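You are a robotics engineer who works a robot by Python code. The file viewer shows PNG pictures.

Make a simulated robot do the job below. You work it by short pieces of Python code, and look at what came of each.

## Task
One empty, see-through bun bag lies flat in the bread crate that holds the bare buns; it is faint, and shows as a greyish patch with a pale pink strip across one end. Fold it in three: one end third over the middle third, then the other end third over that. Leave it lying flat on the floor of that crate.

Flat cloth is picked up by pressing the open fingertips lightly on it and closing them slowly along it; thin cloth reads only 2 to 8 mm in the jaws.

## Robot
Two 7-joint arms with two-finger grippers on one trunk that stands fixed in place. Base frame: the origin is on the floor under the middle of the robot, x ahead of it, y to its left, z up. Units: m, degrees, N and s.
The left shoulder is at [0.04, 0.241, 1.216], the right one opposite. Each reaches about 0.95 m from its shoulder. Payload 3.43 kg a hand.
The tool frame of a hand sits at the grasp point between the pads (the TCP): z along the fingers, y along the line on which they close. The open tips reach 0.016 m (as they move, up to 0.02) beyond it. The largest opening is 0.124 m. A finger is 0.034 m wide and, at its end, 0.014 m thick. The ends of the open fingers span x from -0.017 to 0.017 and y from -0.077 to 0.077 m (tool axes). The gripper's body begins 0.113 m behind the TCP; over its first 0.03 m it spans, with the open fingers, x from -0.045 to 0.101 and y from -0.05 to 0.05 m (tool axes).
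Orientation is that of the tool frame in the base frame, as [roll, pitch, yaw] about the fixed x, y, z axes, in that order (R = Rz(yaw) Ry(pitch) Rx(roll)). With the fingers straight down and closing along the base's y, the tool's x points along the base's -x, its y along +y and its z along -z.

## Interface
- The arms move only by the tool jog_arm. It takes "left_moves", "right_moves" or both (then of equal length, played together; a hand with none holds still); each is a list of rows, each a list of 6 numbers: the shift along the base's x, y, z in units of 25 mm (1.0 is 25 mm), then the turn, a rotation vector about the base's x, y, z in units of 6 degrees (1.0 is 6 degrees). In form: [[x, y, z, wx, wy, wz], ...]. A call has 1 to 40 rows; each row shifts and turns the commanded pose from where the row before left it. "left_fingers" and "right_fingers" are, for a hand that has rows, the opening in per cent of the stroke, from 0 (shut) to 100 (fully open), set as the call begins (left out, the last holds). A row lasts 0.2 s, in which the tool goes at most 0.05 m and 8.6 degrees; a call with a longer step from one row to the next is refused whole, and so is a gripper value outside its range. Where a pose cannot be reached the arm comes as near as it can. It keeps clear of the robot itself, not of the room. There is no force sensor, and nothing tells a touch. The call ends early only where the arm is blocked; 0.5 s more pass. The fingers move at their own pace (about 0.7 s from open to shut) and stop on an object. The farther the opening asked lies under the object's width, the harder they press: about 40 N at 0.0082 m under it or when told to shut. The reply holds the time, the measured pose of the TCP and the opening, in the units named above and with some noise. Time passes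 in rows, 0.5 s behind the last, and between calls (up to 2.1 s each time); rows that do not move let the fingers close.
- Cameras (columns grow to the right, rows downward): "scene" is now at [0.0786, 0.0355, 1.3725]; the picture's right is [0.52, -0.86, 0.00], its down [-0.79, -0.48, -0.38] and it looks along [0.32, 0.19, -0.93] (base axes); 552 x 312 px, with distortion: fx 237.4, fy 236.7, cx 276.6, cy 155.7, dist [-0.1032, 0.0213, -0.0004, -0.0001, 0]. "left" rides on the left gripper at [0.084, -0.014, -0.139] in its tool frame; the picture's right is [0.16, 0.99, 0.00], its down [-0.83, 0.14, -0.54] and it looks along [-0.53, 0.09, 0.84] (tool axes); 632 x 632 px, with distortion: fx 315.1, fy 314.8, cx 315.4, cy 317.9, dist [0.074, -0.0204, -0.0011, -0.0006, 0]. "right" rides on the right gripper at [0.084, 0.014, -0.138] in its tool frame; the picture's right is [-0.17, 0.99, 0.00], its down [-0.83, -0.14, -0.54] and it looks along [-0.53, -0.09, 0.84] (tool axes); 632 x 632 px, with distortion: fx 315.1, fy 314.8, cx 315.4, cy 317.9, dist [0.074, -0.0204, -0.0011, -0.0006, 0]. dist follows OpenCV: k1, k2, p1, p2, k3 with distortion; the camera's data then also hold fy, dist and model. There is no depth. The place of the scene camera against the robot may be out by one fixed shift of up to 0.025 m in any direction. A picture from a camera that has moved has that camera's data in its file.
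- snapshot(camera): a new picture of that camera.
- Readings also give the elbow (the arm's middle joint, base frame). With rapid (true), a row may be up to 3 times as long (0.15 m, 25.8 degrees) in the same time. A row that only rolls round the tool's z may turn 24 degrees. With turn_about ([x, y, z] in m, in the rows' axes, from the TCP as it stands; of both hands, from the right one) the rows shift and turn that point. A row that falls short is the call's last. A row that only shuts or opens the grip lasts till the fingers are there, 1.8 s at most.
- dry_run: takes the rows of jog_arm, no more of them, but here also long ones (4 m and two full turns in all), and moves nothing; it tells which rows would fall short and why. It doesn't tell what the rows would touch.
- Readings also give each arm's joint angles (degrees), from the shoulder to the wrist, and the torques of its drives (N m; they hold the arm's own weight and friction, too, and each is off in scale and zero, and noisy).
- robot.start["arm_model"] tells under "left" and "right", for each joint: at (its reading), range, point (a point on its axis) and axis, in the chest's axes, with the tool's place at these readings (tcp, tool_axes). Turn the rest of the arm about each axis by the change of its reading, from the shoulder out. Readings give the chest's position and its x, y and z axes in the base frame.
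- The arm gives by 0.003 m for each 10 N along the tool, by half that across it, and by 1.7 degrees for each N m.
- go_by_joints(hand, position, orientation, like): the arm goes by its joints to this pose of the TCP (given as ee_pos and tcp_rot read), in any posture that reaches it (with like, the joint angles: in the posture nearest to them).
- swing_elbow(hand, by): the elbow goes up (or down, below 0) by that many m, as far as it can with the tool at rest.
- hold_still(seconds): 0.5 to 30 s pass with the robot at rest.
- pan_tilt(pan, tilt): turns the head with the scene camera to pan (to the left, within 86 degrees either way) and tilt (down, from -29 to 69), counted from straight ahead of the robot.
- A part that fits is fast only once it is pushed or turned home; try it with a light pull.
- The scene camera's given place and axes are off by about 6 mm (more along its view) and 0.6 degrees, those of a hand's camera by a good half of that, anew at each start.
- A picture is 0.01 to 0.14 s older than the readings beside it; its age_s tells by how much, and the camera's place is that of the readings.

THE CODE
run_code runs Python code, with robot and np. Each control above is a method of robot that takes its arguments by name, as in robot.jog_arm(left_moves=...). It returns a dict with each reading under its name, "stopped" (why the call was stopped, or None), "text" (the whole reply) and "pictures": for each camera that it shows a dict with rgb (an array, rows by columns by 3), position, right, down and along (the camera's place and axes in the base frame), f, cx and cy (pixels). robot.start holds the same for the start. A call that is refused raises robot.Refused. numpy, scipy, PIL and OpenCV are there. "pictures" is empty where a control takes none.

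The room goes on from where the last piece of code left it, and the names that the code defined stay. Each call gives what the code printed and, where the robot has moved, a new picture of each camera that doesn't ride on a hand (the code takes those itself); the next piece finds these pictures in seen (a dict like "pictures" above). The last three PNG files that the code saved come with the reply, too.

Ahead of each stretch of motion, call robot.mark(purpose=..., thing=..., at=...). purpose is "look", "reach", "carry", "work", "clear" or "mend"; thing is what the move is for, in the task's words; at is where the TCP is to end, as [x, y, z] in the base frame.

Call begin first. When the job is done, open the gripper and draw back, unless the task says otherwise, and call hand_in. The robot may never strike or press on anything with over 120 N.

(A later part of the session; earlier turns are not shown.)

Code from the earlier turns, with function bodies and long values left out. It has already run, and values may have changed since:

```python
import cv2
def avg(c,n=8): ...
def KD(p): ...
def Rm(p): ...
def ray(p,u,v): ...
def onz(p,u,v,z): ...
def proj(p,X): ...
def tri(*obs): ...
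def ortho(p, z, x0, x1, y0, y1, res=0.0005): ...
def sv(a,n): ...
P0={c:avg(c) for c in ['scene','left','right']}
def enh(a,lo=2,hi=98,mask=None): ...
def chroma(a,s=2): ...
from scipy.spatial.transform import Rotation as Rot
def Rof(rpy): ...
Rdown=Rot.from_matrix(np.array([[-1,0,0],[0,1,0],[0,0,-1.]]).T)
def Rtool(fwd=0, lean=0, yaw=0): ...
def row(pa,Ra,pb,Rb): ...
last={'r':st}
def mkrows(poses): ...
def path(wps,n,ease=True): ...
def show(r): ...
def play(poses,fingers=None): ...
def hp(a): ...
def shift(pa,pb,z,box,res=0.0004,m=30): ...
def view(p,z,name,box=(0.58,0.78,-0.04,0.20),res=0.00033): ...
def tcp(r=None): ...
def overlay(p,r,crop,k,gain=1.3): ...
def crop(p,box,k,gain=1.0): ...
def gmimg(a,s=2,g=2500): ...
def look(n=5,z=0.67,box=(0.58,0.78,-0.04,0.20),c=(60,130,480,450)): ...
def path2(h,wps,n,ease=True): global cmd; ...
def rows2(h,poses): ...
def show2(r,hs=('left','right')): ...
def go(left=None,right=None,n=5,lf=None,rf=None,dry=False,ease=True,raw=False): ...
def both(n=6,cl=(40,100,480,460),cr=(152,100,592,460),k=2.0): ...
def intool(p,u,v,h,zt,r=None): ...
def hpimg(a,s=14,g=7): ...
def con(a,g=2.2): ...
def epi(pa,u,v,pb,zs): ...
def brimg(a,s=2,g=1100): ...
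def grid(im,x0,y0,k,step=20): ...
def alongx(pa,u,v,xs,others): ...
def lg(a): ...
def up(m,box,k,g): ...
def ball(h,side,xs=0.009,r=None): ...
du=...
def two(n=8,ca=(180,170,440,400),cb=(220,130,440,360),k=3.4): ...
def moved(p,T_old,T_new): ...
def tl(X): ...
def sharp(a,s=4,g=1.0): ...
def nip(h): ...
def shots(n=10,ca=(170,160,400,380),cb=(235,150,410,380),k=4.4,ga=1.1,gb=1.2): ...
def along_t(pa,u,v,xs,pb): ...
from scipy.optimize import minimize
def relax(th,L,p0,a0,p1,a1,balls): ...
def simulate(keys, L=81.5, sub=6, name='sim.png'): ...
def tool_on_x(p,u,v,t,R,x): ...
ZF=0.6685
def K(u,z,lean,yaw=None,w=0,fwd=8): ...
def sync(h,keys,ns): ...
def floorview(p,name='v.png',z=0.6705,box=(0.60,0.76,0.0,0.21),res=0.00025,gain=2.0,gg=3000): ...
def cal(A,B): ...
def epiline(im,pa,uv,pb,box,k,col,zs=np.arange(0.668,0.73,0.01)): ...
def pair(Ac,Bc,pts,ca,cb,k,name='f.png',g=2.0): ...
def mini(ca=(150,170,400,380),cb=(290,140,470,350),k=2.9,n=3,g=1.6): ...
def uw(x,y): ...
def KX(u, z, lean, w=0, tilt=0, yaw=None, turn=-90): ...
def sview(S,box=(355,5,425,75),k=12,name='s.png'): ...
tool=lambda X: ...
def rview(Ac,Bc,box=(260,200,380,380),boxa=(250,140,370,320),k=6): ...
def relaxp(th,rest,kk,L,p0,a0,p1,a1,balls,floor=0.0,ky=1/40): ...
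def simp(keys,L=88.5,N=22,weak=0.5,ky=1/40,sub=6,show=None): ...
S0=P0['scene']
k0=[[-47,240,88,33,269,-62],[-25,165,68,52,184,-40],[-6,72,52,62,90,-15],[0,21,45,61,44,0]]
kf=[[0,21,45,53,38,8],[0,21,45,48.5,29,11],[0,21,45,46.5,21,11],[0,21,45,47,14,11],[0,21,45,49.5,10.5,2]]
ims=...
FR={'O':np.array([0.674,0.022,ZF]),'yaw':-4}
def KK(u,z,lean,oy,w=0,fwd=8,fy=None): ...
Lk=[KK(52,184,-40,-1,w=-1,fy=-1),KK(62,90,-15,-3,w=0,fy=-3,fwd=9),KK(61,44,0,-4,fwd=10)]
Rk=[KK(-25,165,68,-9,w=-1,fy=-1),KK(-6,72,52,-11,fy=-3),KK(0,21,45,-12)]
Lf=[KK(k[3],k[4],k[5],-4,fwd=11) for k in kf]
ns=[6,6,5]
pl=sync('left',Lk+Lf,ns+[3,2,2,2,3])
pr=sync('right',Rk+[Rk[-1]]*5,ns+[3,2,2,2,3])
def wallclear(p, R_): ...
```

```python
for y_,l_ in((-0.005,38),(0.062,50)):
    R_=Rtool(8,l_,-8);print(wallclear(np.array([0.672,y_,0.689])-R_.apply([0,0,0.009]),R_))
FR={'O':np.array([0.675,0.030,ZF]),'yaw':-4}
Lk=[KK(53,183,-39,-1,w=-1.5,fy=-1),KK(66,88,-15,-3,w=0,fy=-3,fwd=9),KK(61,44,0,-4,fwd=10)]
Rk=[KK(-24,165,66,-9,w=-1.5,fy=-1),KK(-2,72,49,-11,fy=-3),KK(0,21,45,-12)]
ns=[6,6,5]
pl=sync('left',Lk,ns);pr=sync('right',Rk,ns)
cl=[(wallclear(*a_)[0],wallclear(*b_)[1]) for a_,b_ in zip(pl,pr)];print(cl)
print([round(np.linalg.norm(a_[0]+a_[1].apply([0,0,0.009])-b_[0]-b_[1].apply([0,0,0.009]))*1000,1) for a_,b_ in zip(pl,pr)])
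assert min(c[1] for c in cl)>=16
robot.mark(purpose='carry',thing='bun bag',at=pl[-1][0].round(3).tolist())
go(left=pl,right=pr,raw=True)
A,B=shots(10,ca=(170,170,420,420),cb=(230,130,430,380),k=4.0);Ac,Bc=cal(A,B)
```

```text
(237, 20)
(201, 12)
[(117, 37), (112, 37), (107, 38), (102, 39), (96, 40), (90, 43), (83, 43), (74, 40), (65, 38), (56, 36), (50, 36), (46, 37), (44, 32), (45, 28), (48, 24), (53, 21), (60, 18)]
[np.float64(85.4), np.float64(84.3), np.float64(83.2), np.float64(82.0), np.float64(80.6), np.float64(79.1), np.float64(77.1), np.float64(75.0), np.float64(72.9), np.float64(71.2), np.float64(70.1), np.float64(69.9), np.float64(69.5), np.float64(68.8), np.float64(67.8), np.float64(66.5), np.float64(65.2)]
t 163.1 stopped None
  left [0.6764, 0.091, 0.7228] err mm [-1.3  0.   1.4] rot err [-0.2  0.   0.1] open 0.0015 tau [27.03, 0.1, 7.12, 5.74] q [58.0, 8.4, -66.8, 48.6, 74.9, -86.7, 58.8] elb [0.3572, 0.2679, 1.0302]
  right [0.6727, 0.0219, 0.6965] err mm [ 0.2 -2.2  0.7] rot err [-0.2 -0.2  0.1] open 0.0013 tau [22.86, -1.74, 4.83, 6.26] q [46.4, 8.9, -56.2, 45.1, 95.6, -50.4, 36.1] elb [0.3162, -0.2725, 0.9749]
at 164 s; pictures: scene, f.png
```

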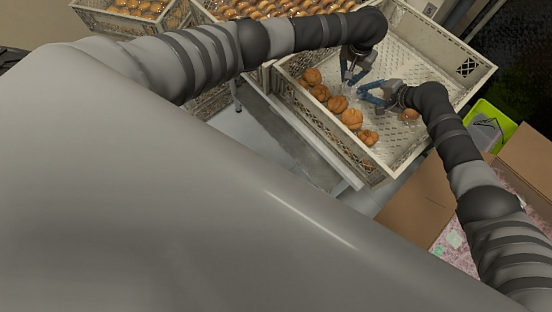

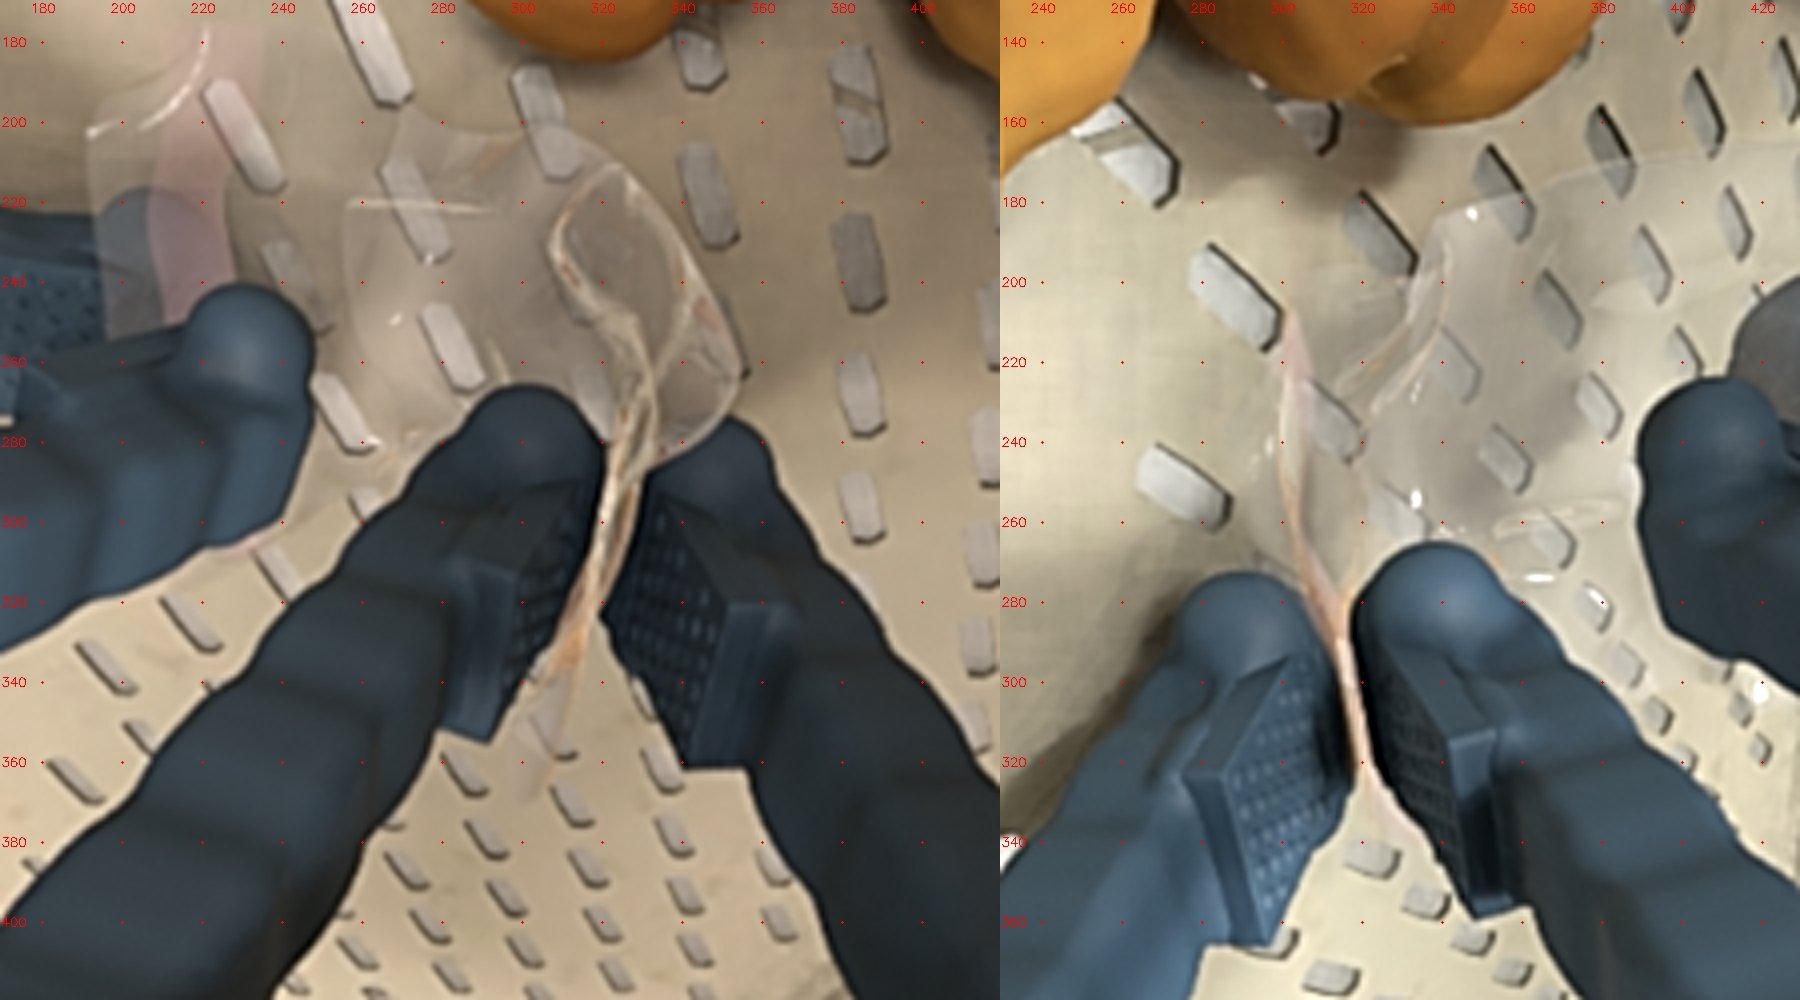

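```python
A=avg('left',16);B=avg('right',16);Ac,Bc=cal(A,B)
def W(u,z,w=0): return FR['O']+Rot.from_euler('z',FR['yaw'],degrees=True).apply(np.array([w,u,z])/1000)
def UZW(X): 
    q=Rot.from_euler('z',-FR['yaw'],degrees=True).apply(X-FR['O'])*1000;return np.array([q[1],q[2],q[0]]).round(1)
def view2(Ac,Bc,ca=(170,150,420,400),cb=(250,120,500,370),k=3.7,lines=(),g=1.9,name='f.png',gm=True):
    out=[]
    for p,box in ((Ac,ca),(Bc,cb)):
        c=crop(p,box,k);ims=[grid(con(sharp(c,6,1.0),g),*box[:2],k)]
        if gm: ims.append(grid(gmimg(c,3,3000),*box[:2],k))
        for L_,col in lines:
            pts=np.array([(proj(p,X)-box[:2]+0.5)*k for X in L_]).astype(np.int32)
            cv2.polylines(ims[-1],[pts],False,col,1)
            for q in pts: cv2.circle(ims[-1],tuple(int(v) for v in q),3,col,-1)
        out.append(np.vstack(ims))
    h=max(o.shape[0] for o in out);sv(np.hstack([np.pad(m,((0,h-m.shape[0]),(0,0),(0,0))) for m in out]),name)
prof=[(-9,30),(0,21),(18,5),(38,7),(53,18),(61,44),(61,61)]
view2(Ac,Bc,lines=[([W(u,z,-44) for u,z in prof],(0,200,0)),([W(u,z,0) for u,z in prof],(255,0,0))])
```

```text
at 167 s; pictures: f.png
```

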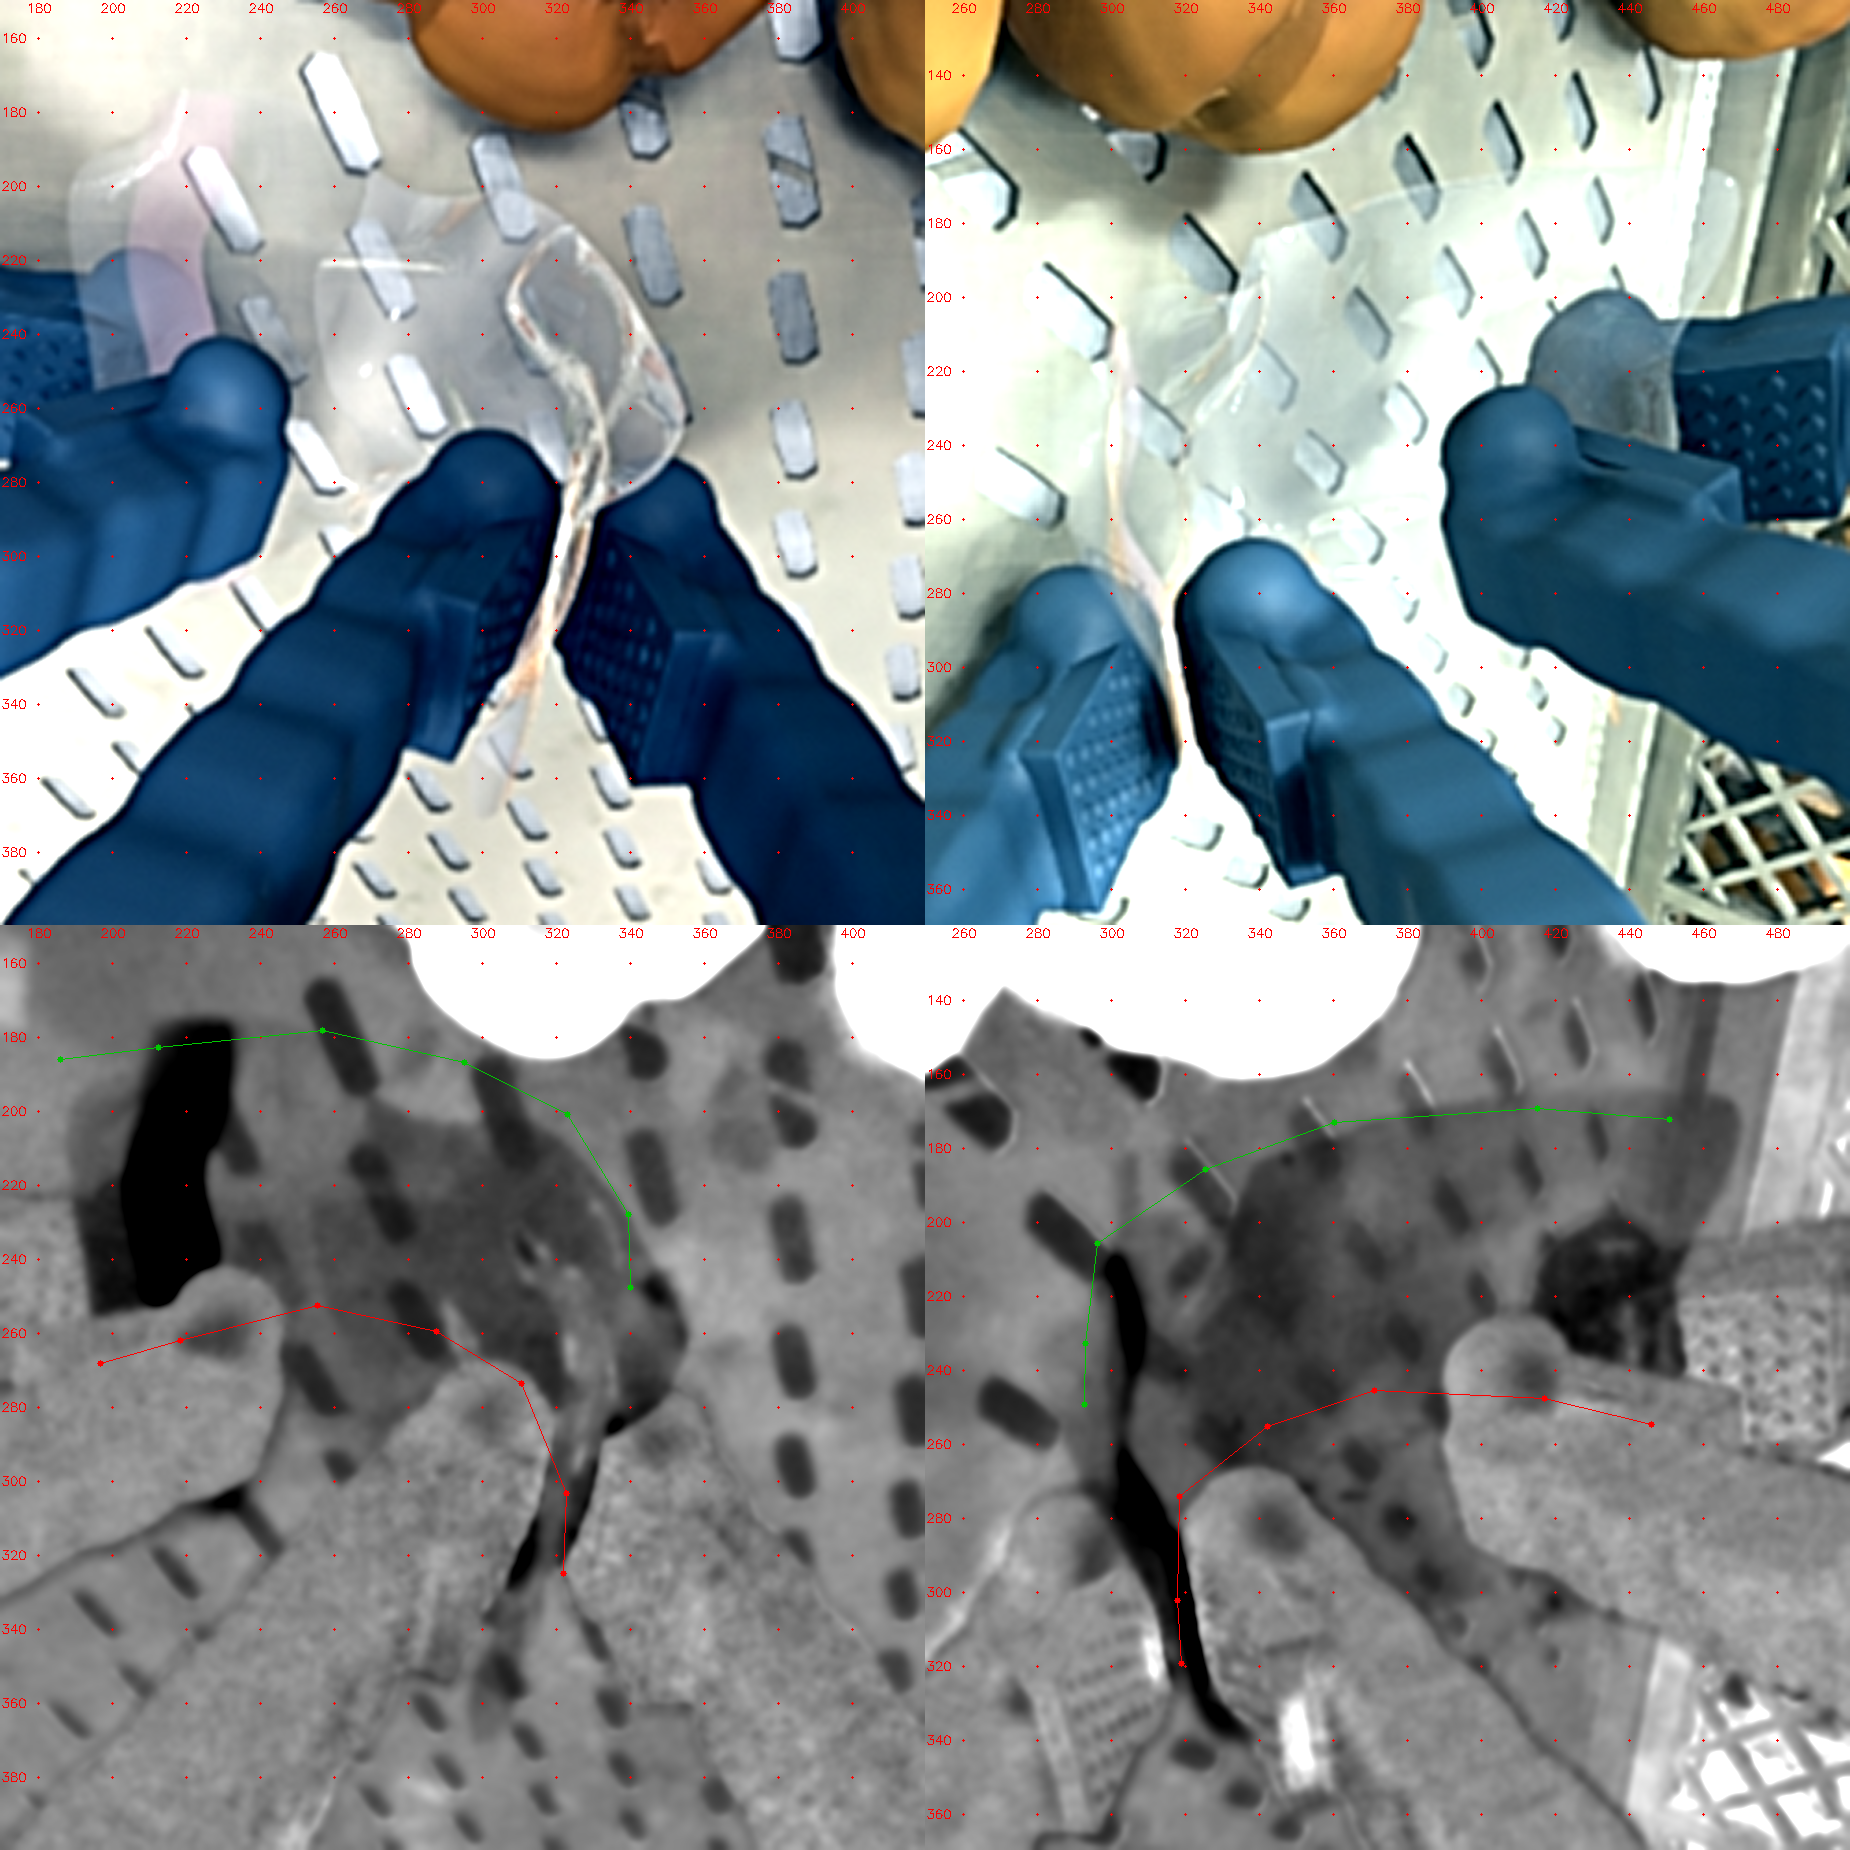

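```python
for n_,a_,b_ in [('plain corner',(354,265),(466,168)),('mouth seam',(270,197),(340,182)),('strip near',(226,176),(301,207)),('lip',(256,220),(341,205)),('lip2',(256,220),(331,203)),('lip3',(262,275),(322,262))]:
    X,e=tri((Ac,*a_),(Bc,*b_));print(n_,UZW(X),e)
r=last['r']
for h in('left','right'): print(h,UZW(np.array(r[h+'_ee_pos'])+Rof(r[h+'_tcp_rot']).apply([0,0,0.009])))
pair(Ac,Bc,[(270,197),(256,220),(310,203),(325,211),(307,230),(340,232),(258,260)],(220,170,370,310),(290,150,470,290),5.6)
```

```text
plain corner [ 68.   64.8 -41.1] [array([ 1.5, -3.5]), array([1. , 3.5])]
mouth seam [ 28.8  27.8 -49.1] [array([ 2.1, -8.2]), array([3.1, 8.3])]
strip near [  7.5  22.6 -50.5] [array([ 0.9, -3.7]), array([1.5, 3.8])]
lip [ 23.6  31.4 -40.2] [array([  2.9, -11. ]), array([ 4.7, 10.8])]
lip2 [ 23.   26.5 -39.3] [array([  3.3, -13.8]), array([ 6.3, 13.4])]
lip3 [24.8  6.2  5. ] [array([  3.8, -12.9]), array([ 7.1, 11.9])]
left [60.9 45.4 -1.3]
right [-2.2 21.7  0.4]
at 167 s; pictures: f.png
```

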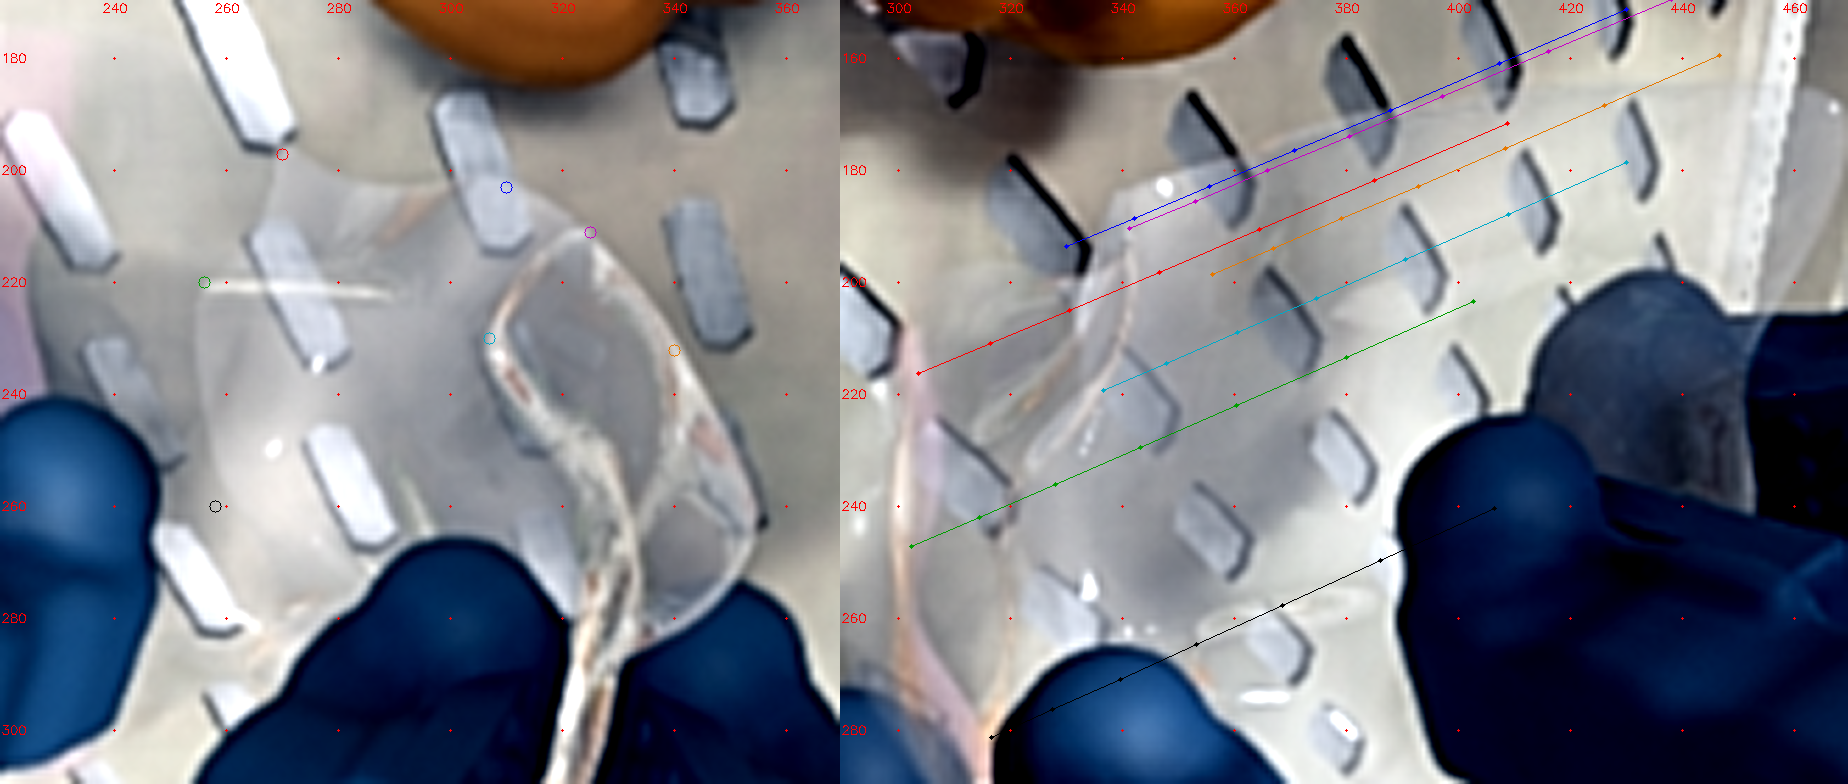

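```python
Lf=[KK(51.5,37,8,-4,fwd=11),KK(47,28,11,-4,fwd=11)]
robot.mark(purpose='work',thing='bun bag, first end third',at=KK(48,10,2,-4,fwd=11)[0].round(3).tolist())
go(left=sync('left',Lf,[3,3]),raw=True)
A=avg('left',12);B=avg('right',12);Ac,Bc=cal(A,B)
prof=[(-11,30),(-2,21),(18,2),(44,0),(51,8),(47,29),(44,45)]
view2(Ac,Bc,lines=[([W(u,z,-44) for u,z in prof],(0,200,0)),([W(u,z,0) for u,z in prof],(255,0,0))],g=1.6)
```

```text
t 168.5 stopped None
  left [0.6756, 0.0753, 0.7075] err mm [-0.8 -0.   2.3] rot err [-0.  -0.   0.2] open 0.0015 tau [26.85, -1.97, 6.1, 5.27] q [59.2, -0.2, -72.2, 39.1, 67.3, -88.3, 63.3] elb [0.3597, 0.2126, 1.0355]
at 169 s; pictures: scene, f.png
```

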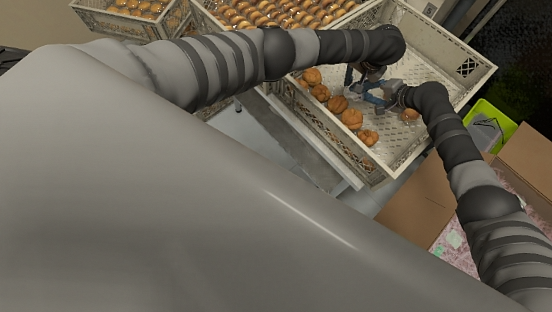

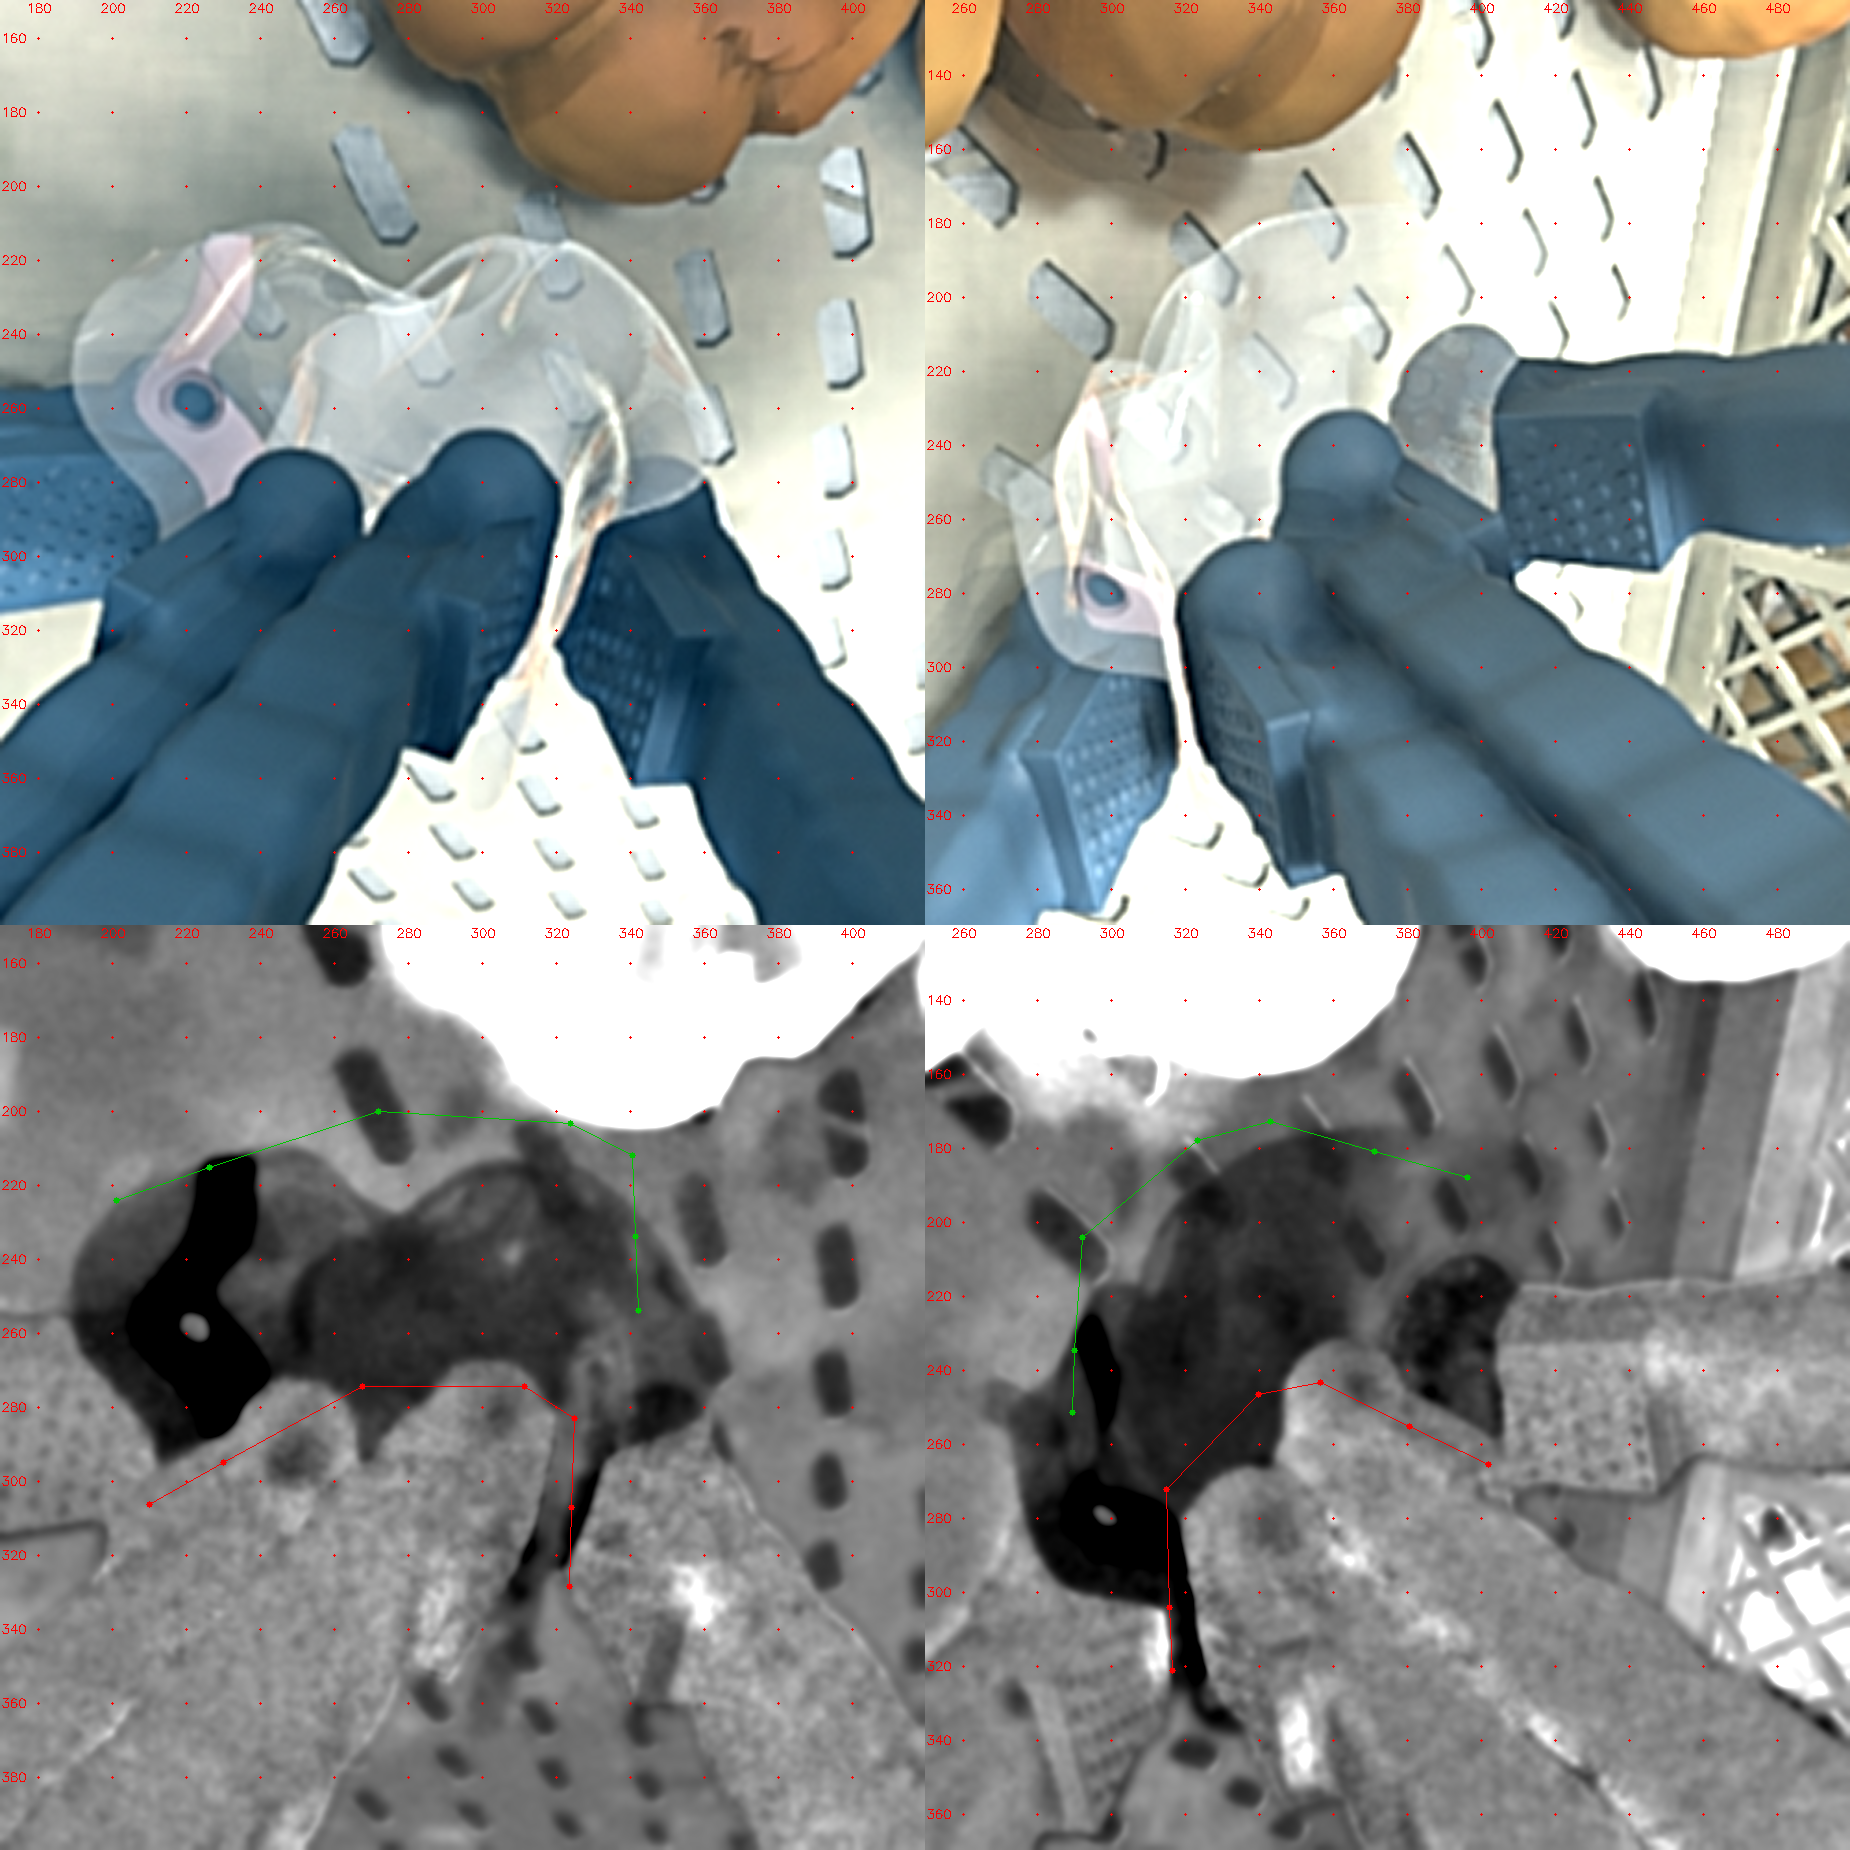

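```python
A=avg('left',24);B=avg('right',24);Ac,Bc=cal(A,B)
r=last['r']
for h in('left','right'):
    print(h,UZW(np.array(r[h+'_ee_pos'])+Rof(r[h+'_tcp_rot']).apply([0,0,0.009])))
    for s in(-1,1):
        X=ball(h,s);print('  ',s,UZW(X),proj(Ac,X).round(),proj(Bc,X).round())
ca=(180,190,380,310);cb=(265,160,435,310);k=8
a=grid(con(sharp(crop(Ac,ca,k),8,1.2),2.6),*ca[:2],k);b=grid(con(sharp(crop(Bc,cb,k),8,1.2),2.6),*cb[:2],k)
def stretch(p,box,k,lo=None,hi=None):
    c=crop(p,box,k).astype(np.float32);c=sharp(c,k*1.2,1.0)
    g=c.mean(2);m=g>110
    lo=np.percentile(g[m],2) if lo is None else lo;hi=np.percentile(g[m],99.5) if hi is None else hi
    c=c/np.median(c[m],axis=0)*np.median(g[m])
    return grid(np.clip((c-lo+20)/(hi-lo+20)*255,0,255),*box[:2],k)
sv(stretch(Ac,ca,k),'f0.png');sv(stretch(Bc,cb,k),'f1.png')
```

```text
left [46.9 30.3 -0.9]
   -1 [37.4 26.7 -9.6] [308. 290.] [365. 250.]
   1 [57.1 30.6 -9.7] [346. 296.] [391. 231.]
right [-2.3 22.   0.4]
   -1 [-7.2 14.  -9.2] [219. 272.] [295. 293.]
   1 [ 6.8 28.1 -7.3] [247. 293.] [333. 288.]
at 173 s; pictures: f0.png, f1.png
```

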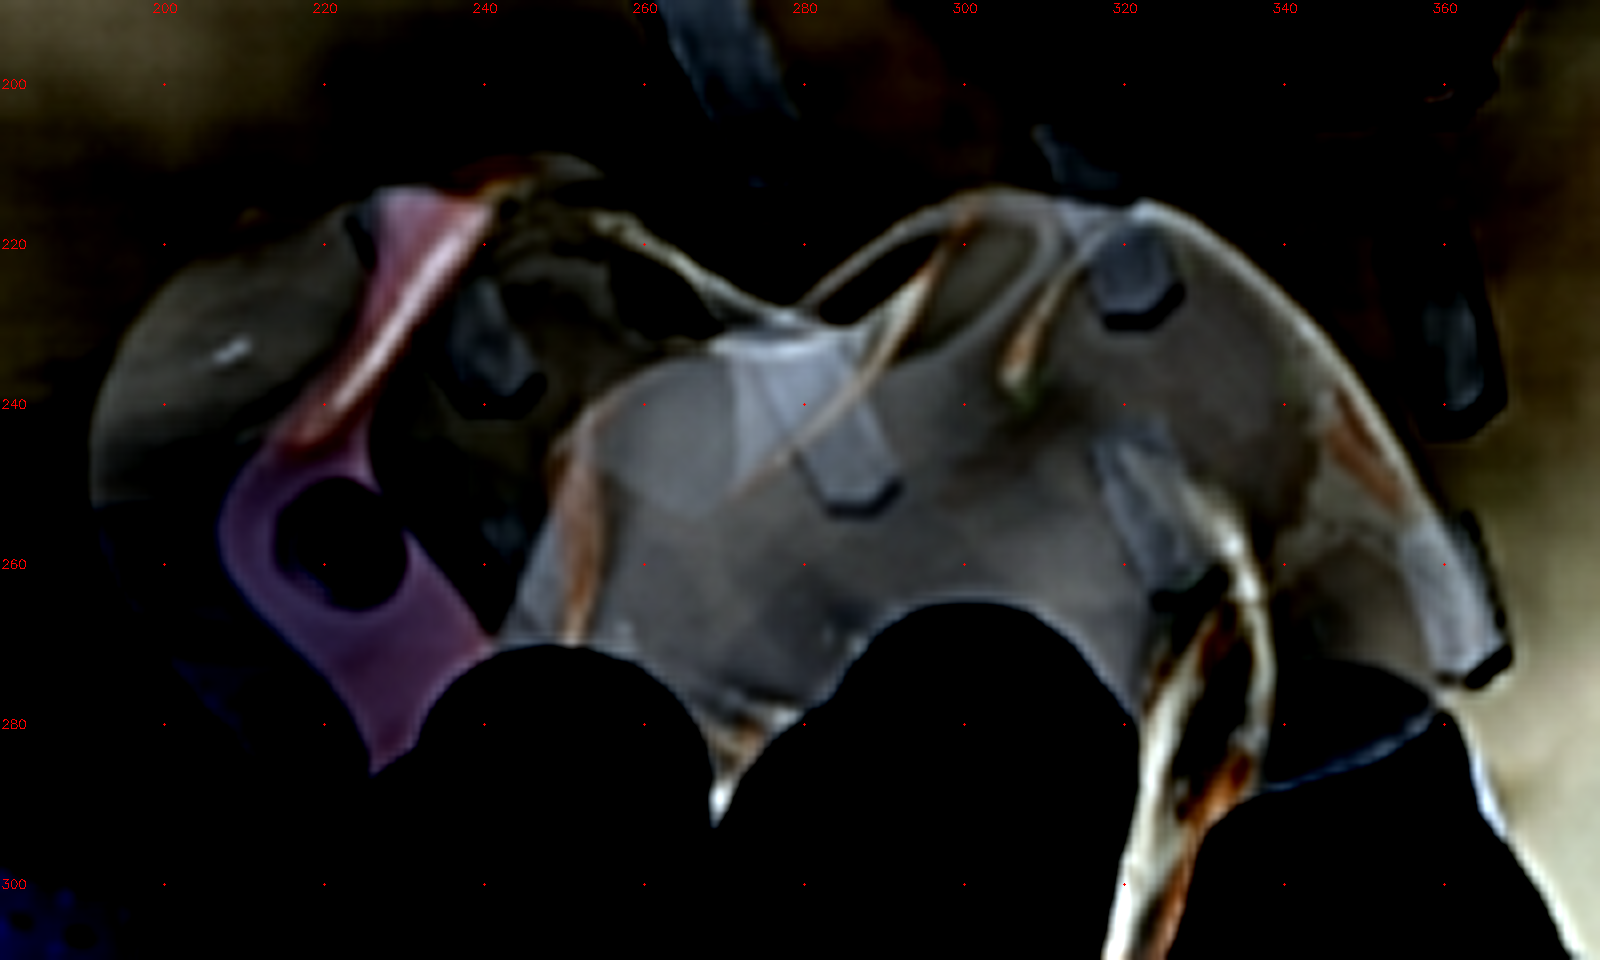

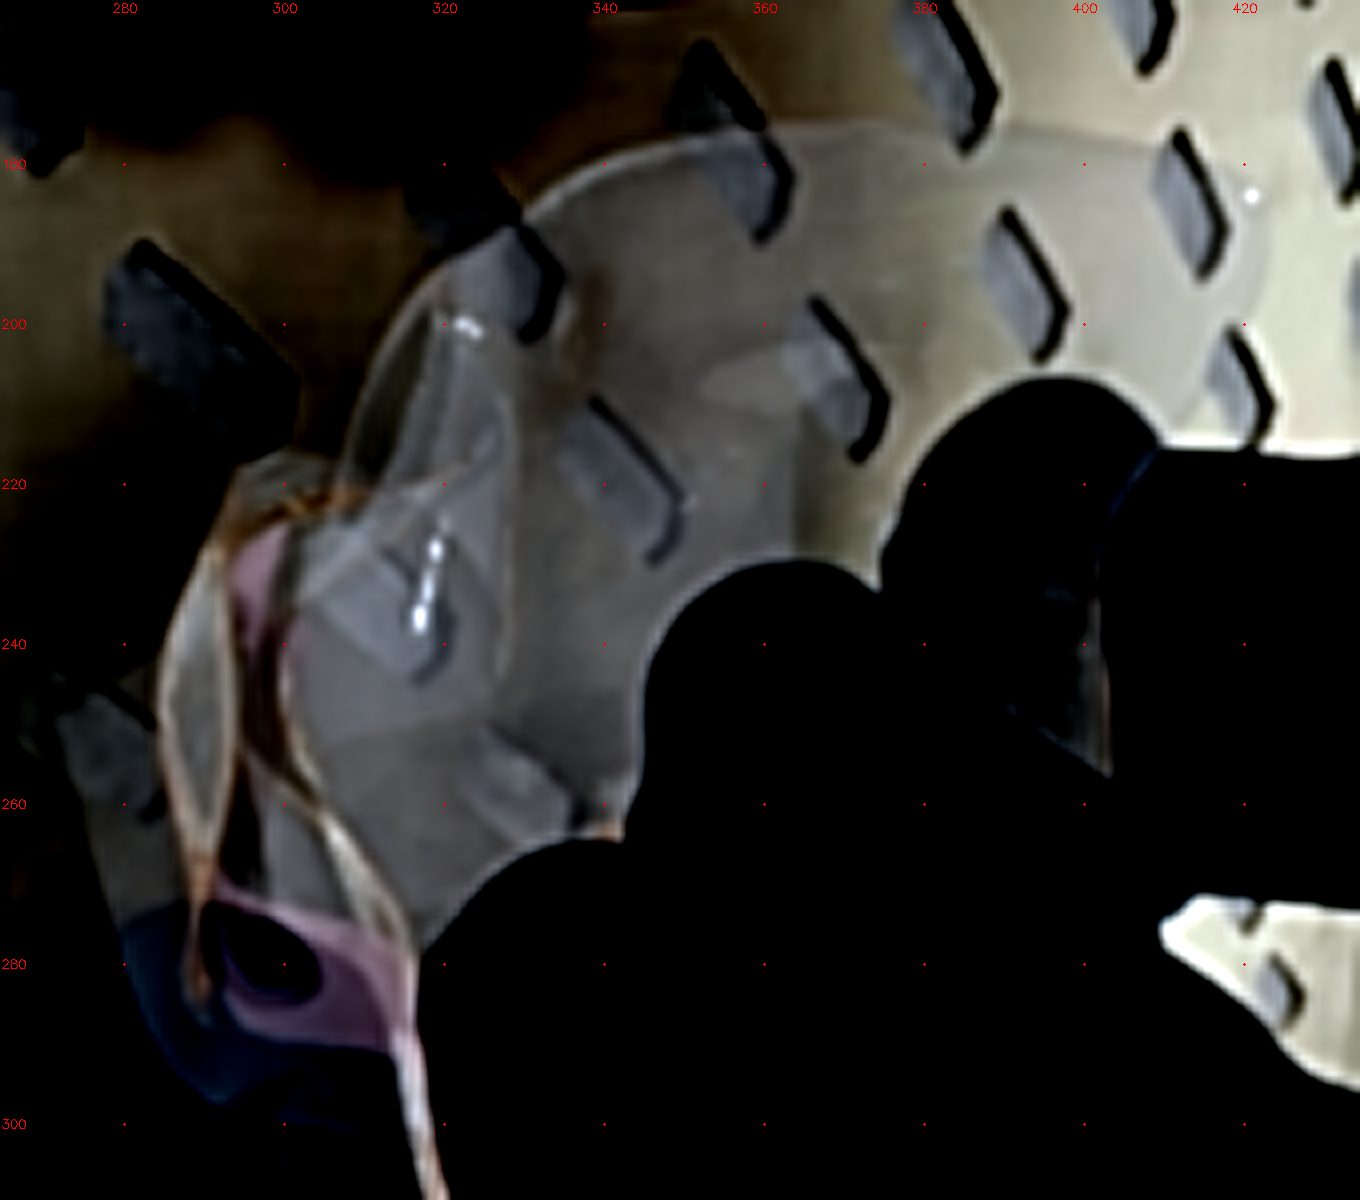

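```python
for n_,a_,b_ in [('plain corner',(365,268),(420,181)),('mouth seam',(279,228),(307,221)),('strip near',(233,213),(297,226)),('strip near2',(233,213),(293,224)),('hole',(222,257),(298,279)),('lip',(250,246),(301,250)),('lip',(256,238),(302,235)),('hump',(249,209),(298,216)),('edge',(304,213),(322,192)),('edge2',(322,215),(345,178)),('in',(311,218),(320,198)),('ridge',(329,248),(364,212)),('slot',(275,214),(299,217))]:
    X,e=tri((Ac,*a_),(Bc,*b_));print(n_,UZW(X),e)
# floor pattern consistency
a=ortho(Ac,0.6685,0.60,0.76,-0.03,0.16,0.00025);b=ortho(Bc,0.6685,0.60,0.76,-0.03,0.16,0.00025)
sv(np.hstack([con(a,1.5),con(b,1.5)]),'v.png')
```

```text
plain corner [ 52.6  51.7 -42.8] [array([ 0.3, -1.2]), array([0.4, 1.1])]
mouth seam [ 22.3   4.  -31.6] [array([ 0.2, -1.3]), array([0.5, 1.2])]
strip near [  0.9  24.1 -47. ] [array([ 0. , -0.2]), array([0.1, 0.2])]
strip near2 [  1.   21.8 -46.6] [array([ 0.3, -2. ]), array([0.9, 1.8])]
hole [ -5.2  18.6 -20.5] [array([-0.4,  1.7]), array([-0.7, -1.5])]
lip [  8.1  10.5 -24.5] [array([ 0.3, -1.8]), array([0.8, 1.6])]
lip [ 11.   11.9 -31. ] [array([ 0.6, -3.8]), array([1.8, 3.3])]
hump [  7.4  18.2 -46.6] [array([ 0.1, -0.5]), array([0.2, 0.5])]
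edge [ 33.    8.9 -42.7] [array([ 0.2, -0.8]), array([0.3, 0.8])]
edge2 [ 39.1  20.4 -48.1] [array([ 0.2, -0.7]), array([0.3, 0.7])]
in [ 38.7  -0.4 -35.4] [array([-0.,  0.]), array([-0., -0.])]
ridge [ 44.2  23.7 -30.6] [array([-1.5,  4.6]), array([-1.5, -4.3])]
slot [ 19.9   1.3 -36.1] [array([-0.3,  1.2]), array([-0.5, -1.1])]
at 173 s; pictures: v.png
```

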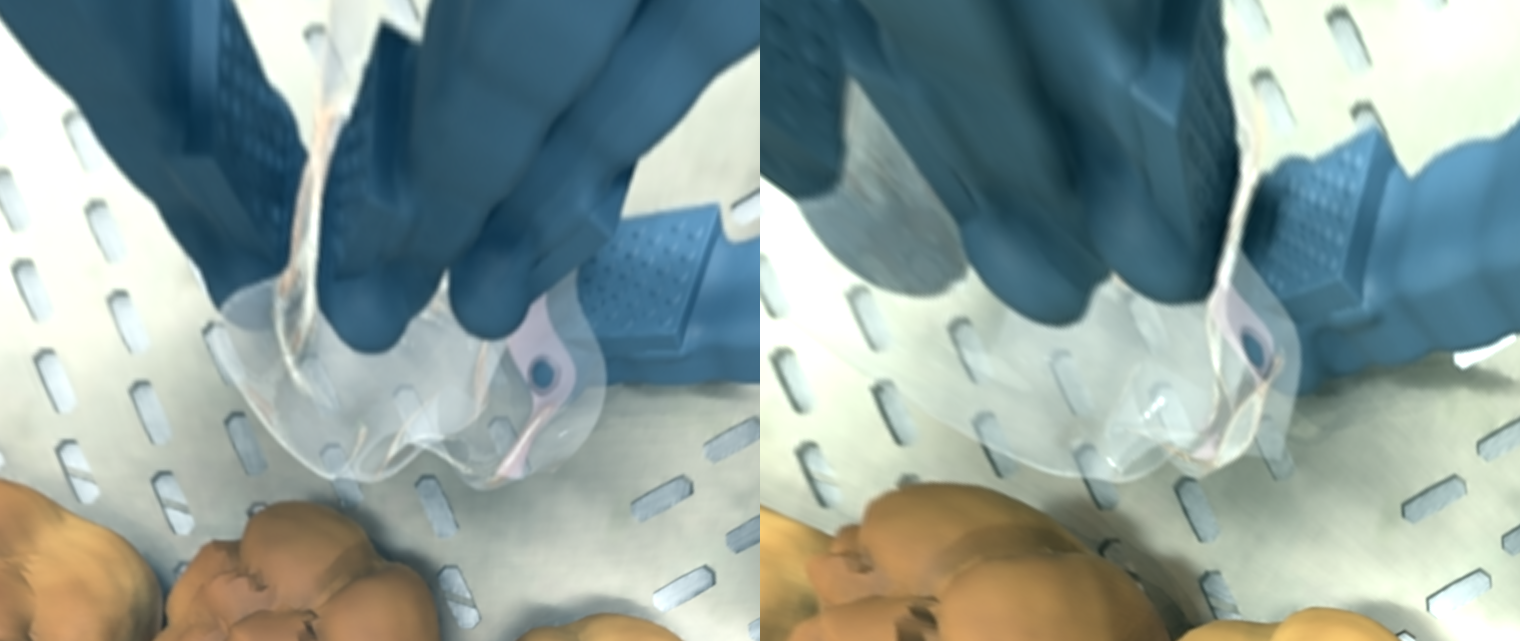

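```python
def RX(lean,yaw=-10,turn=90,tilt=0):
    return Rot.from_euler('z',yaw,degrees=True)*Rot.from_euler('x',lean,degrees=True)*Rot.from_euler('y',-tilt,degrees=True)*Rot.from_euler('z',turn,degrees=True)*Rdown
def KR(u,z,lean,w=0,yaw=-10,turn=90,tilt=0):
    R_=RX(lean,yaw,turn,tilt);return (W(u,z,w)-R_.apply([0,0,0.009]),R_)
print(robot.start['arm_model']['right'].keys() if isinstance(robot.start['arm_model']['right'],dict) else '')
am=robot.start['arm_model']
for h in('left','right'):
    try: print(h,[j['range'] for j in am[h]['joints']])
    except Exception as e: print(am[h])
Lk=[KK(64,36,-12,-4,fwd=11)]*5
Rk=[KK(0,21,45,-12),KK(-22,43,45,-12),KR(-12,62,42,turn=45,tilt=4,yaw=-11),KR(26,45,42),KR(33,15,42)]
ns=[5,3,4,4,4]
pl=sync('left',Lk,ns);pr=sync('right',Rk,ns)
go(left=pl,right=pr,raw=True,dry=True)
Lf=[KK(26+u,z,l,-4,fwd=11) for u,z,l in[(33,31,-2),(26,27,2),(21.5,20,3),(21.5,14,3),(24,10.5,0)]]
pl2=sync('left',Lk+Lf,ns+[2]*5);pr2=pr+[pr[-1]]*10
go(left=pl2,right=pr2,raw=True,dry=True)
```

```text
dict_keys(['at', 'range', 'point', 'axis', 'slides', 'tcp', 'tool_axes'])
{'at': [69.68, 48.78, -67.31, 102.54, 121.61, -123.84, 99.05], 'range': [[-66.0, 170.0], [-23.0, 147.0], [-147.0, 147.0], [2.0, 144.0], [-164.0, 164.0], [-164.0, 164.0], [-172.0, 172.0]], 'point': [[0.04, 0.1683, 0.0], [0.04, 0.2412, 0.0], [0.1079, 0.3239, -0.0251], [0.2908, 0.4978, -0.0801], [0.3823, 0.436, -0.0684], [0.5252, 0.2648, -0.0305], [0.5253, 0.2648, -0.0855]], 'axis': [[0.0, -1.0, 0.0], [0.3473, 0.0, 0.9377], [-0.6179, -0.7522, 0.2289], [-0.0483, -0.2542, -0.9659], [-0.6319, 0.7567, -0.1676], [-0.8646, 0.0497, 0.5], [-0.0002, 0.0001, 1.0]], 'slides': [False, False, False, False, False, False, False], 'tcp': [0.5253, 0.2648, -0.2755], 'tool_axes': [[-0.995, -0.1003, -0.0002], [-0.1003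, 0.995, -0.0001], [0.0002, -0.0001, -1.0]]}
{'at': [81.53, 38.3, -83.55, 111.55, 122.11, -114.52, 104.88], 'range': [[-66.0, 170.0], [-23.0, 147.0], [-147.0, 147.0], [2.0, 144.0], [-164.0, 164.0], [-164.0, 164.0], [-172.0, 172.0]], 'point': [[0.04, -0.1684, 0.0], [0.04, -0.2413, 0.0], [0.1253, -0.3094, -0.0127], [0.3438, -0.4439, -0.0417], [0.4052, -0.3515, -0.0383], [0.4724, -0.1359, -0.0244], [0.4724, -0.1359, -0.0794]], 'axis': [[0.0, -1.0, 0.0], [-0.1473, 0.0, -0.9891], [0.7762, -0.6198, -0.1156], [0.0775, -0.0881, 0.9931], [0.2969, 0.9529, 0.0614], [0.8109, 0.3044, -0.4998], [0.0003, 0.0002, -1.0]], 'slides': [False, False, False, False, False, False, False], 'tcp': [0.4724, -0.1359, -0.2694], 'tool_axes': [[-0.9951, -0.0992, -0.0004], [-0.0992, 0.9951, 0.0002], [0.0003, 0.0002, -1.0]]}
right hand would fall short: row 19, 20 (row 19: the arm is stretched; short by 0.007 m and 0.0 degrees; no clear posture reaches the last pose from here; it does with the tool turned by [-4.0, -22.0, -20.0] degrees about the base axes)
right hand would fall short: row 19, 20, 21, 22, 23, 24, 25, 26, 27, 28, 29, 30 (row 19: the arm is stretched; short by 0.007 m and 0.0 degrees; no clear posture reaches the last pose from here; it does with the tool turned by [-4.0, -22.0, -20.0] degrees about the base axes)
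at 175 s; pictures: scene
```

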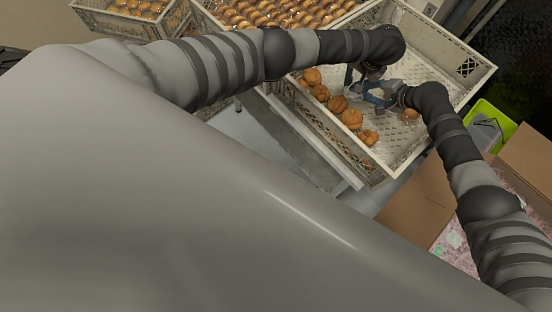

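```python
S0=dict(P0['scene']);S0['cx']+=du[0];S0['cy']+=du[1]
box=(0.42,0.82,-0.22,0.22);res=0.0005
im=np.ascontiguousarray(np.clip(ortho(S0,0.698,*box,res),0,255).astype(np.uint8))
pxy=lambda X:(int((box[3]-X[1])/res),int((box[1]-X[0])/res))
for x in np.arange(0.45,0.82,0.05):
    cv2.putText(im,'%.2f'%x,(2,pxy((x,0))[1]),0,0.45,(255,0,0),1)
    for y in np.arange(-0.2,0.21,0.05): cv2.circle(im,pxy((x,y)),2,(255,0,0),-1)
for y in np.arange(-0.2,0.21,0.05): cv2.putText(im,'%.2f'%y,(pxy((0,y))[0]-15,14),0,0.45,(255,0,0),1)
FR0=dict(FR)
FR={'O':np.array([0.677,0.056,ZF]),'yaw':-14}   # origin: pin line
p,R_=KR(7,15,42,yaw=-18)
for pts,col in (([(0.101,-0.05,-0.113),(0.101,0.05,-0.113),(0.101,0.05,-0.143),(0.101,-0.05,-0.143)],(0,255,0)),([(0.101,-0.012,-0.113),(0.101,0.04,-0.113),(0.101,0.04,-0.16),(0.101,-0.012,-0.16)],(0,0,255)),([(0.045,-0.05,-0.113),(0.045,0.05,-0.113),(0.045,0.05,-0.143),(0.045,-0.05,-0.143)],(255,0,255))):
    X=p+R_.apply(np.array(pts));print(X.round(3));cv2.polylines(im,[np.array([pxy(q) for q in X])],True,col,1)
cv2.polylines(im,[np.array([pxy(W(u,0,w)) for u,w in((-35,-46),(35,-46),(35,46),(-35,46))])],True,(0,0,0),1)
sv(im,'v.png')
Bw=avg('right',4);Aw=avg('left',4);sv(np.hstack([Aw['rgb'],Bw['rgb']]),'b.png')
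```

```text
[[ 0.678 -0.102  0.707]
 [ 0.583 -0.071  0.707]
 [ 0.577 -0.09   0.729]
 [ 0.672 -0.121  0.729]]
[[ 0.642 -0.09   0.707]
 [ 0.592 -0.074  0.707]
 [ 0.583 -0.104  0.742]
 [ 0.632 -0.12   0.742]]
[[ 0.691 -0.062  0.744]
 [ 0.596 -0.031  0.744]
 [ 0.589 -0.05   0.766]
 [ 0.684 -0.081  0.766]]
at 177 s; pictures: v.png, b.png
```

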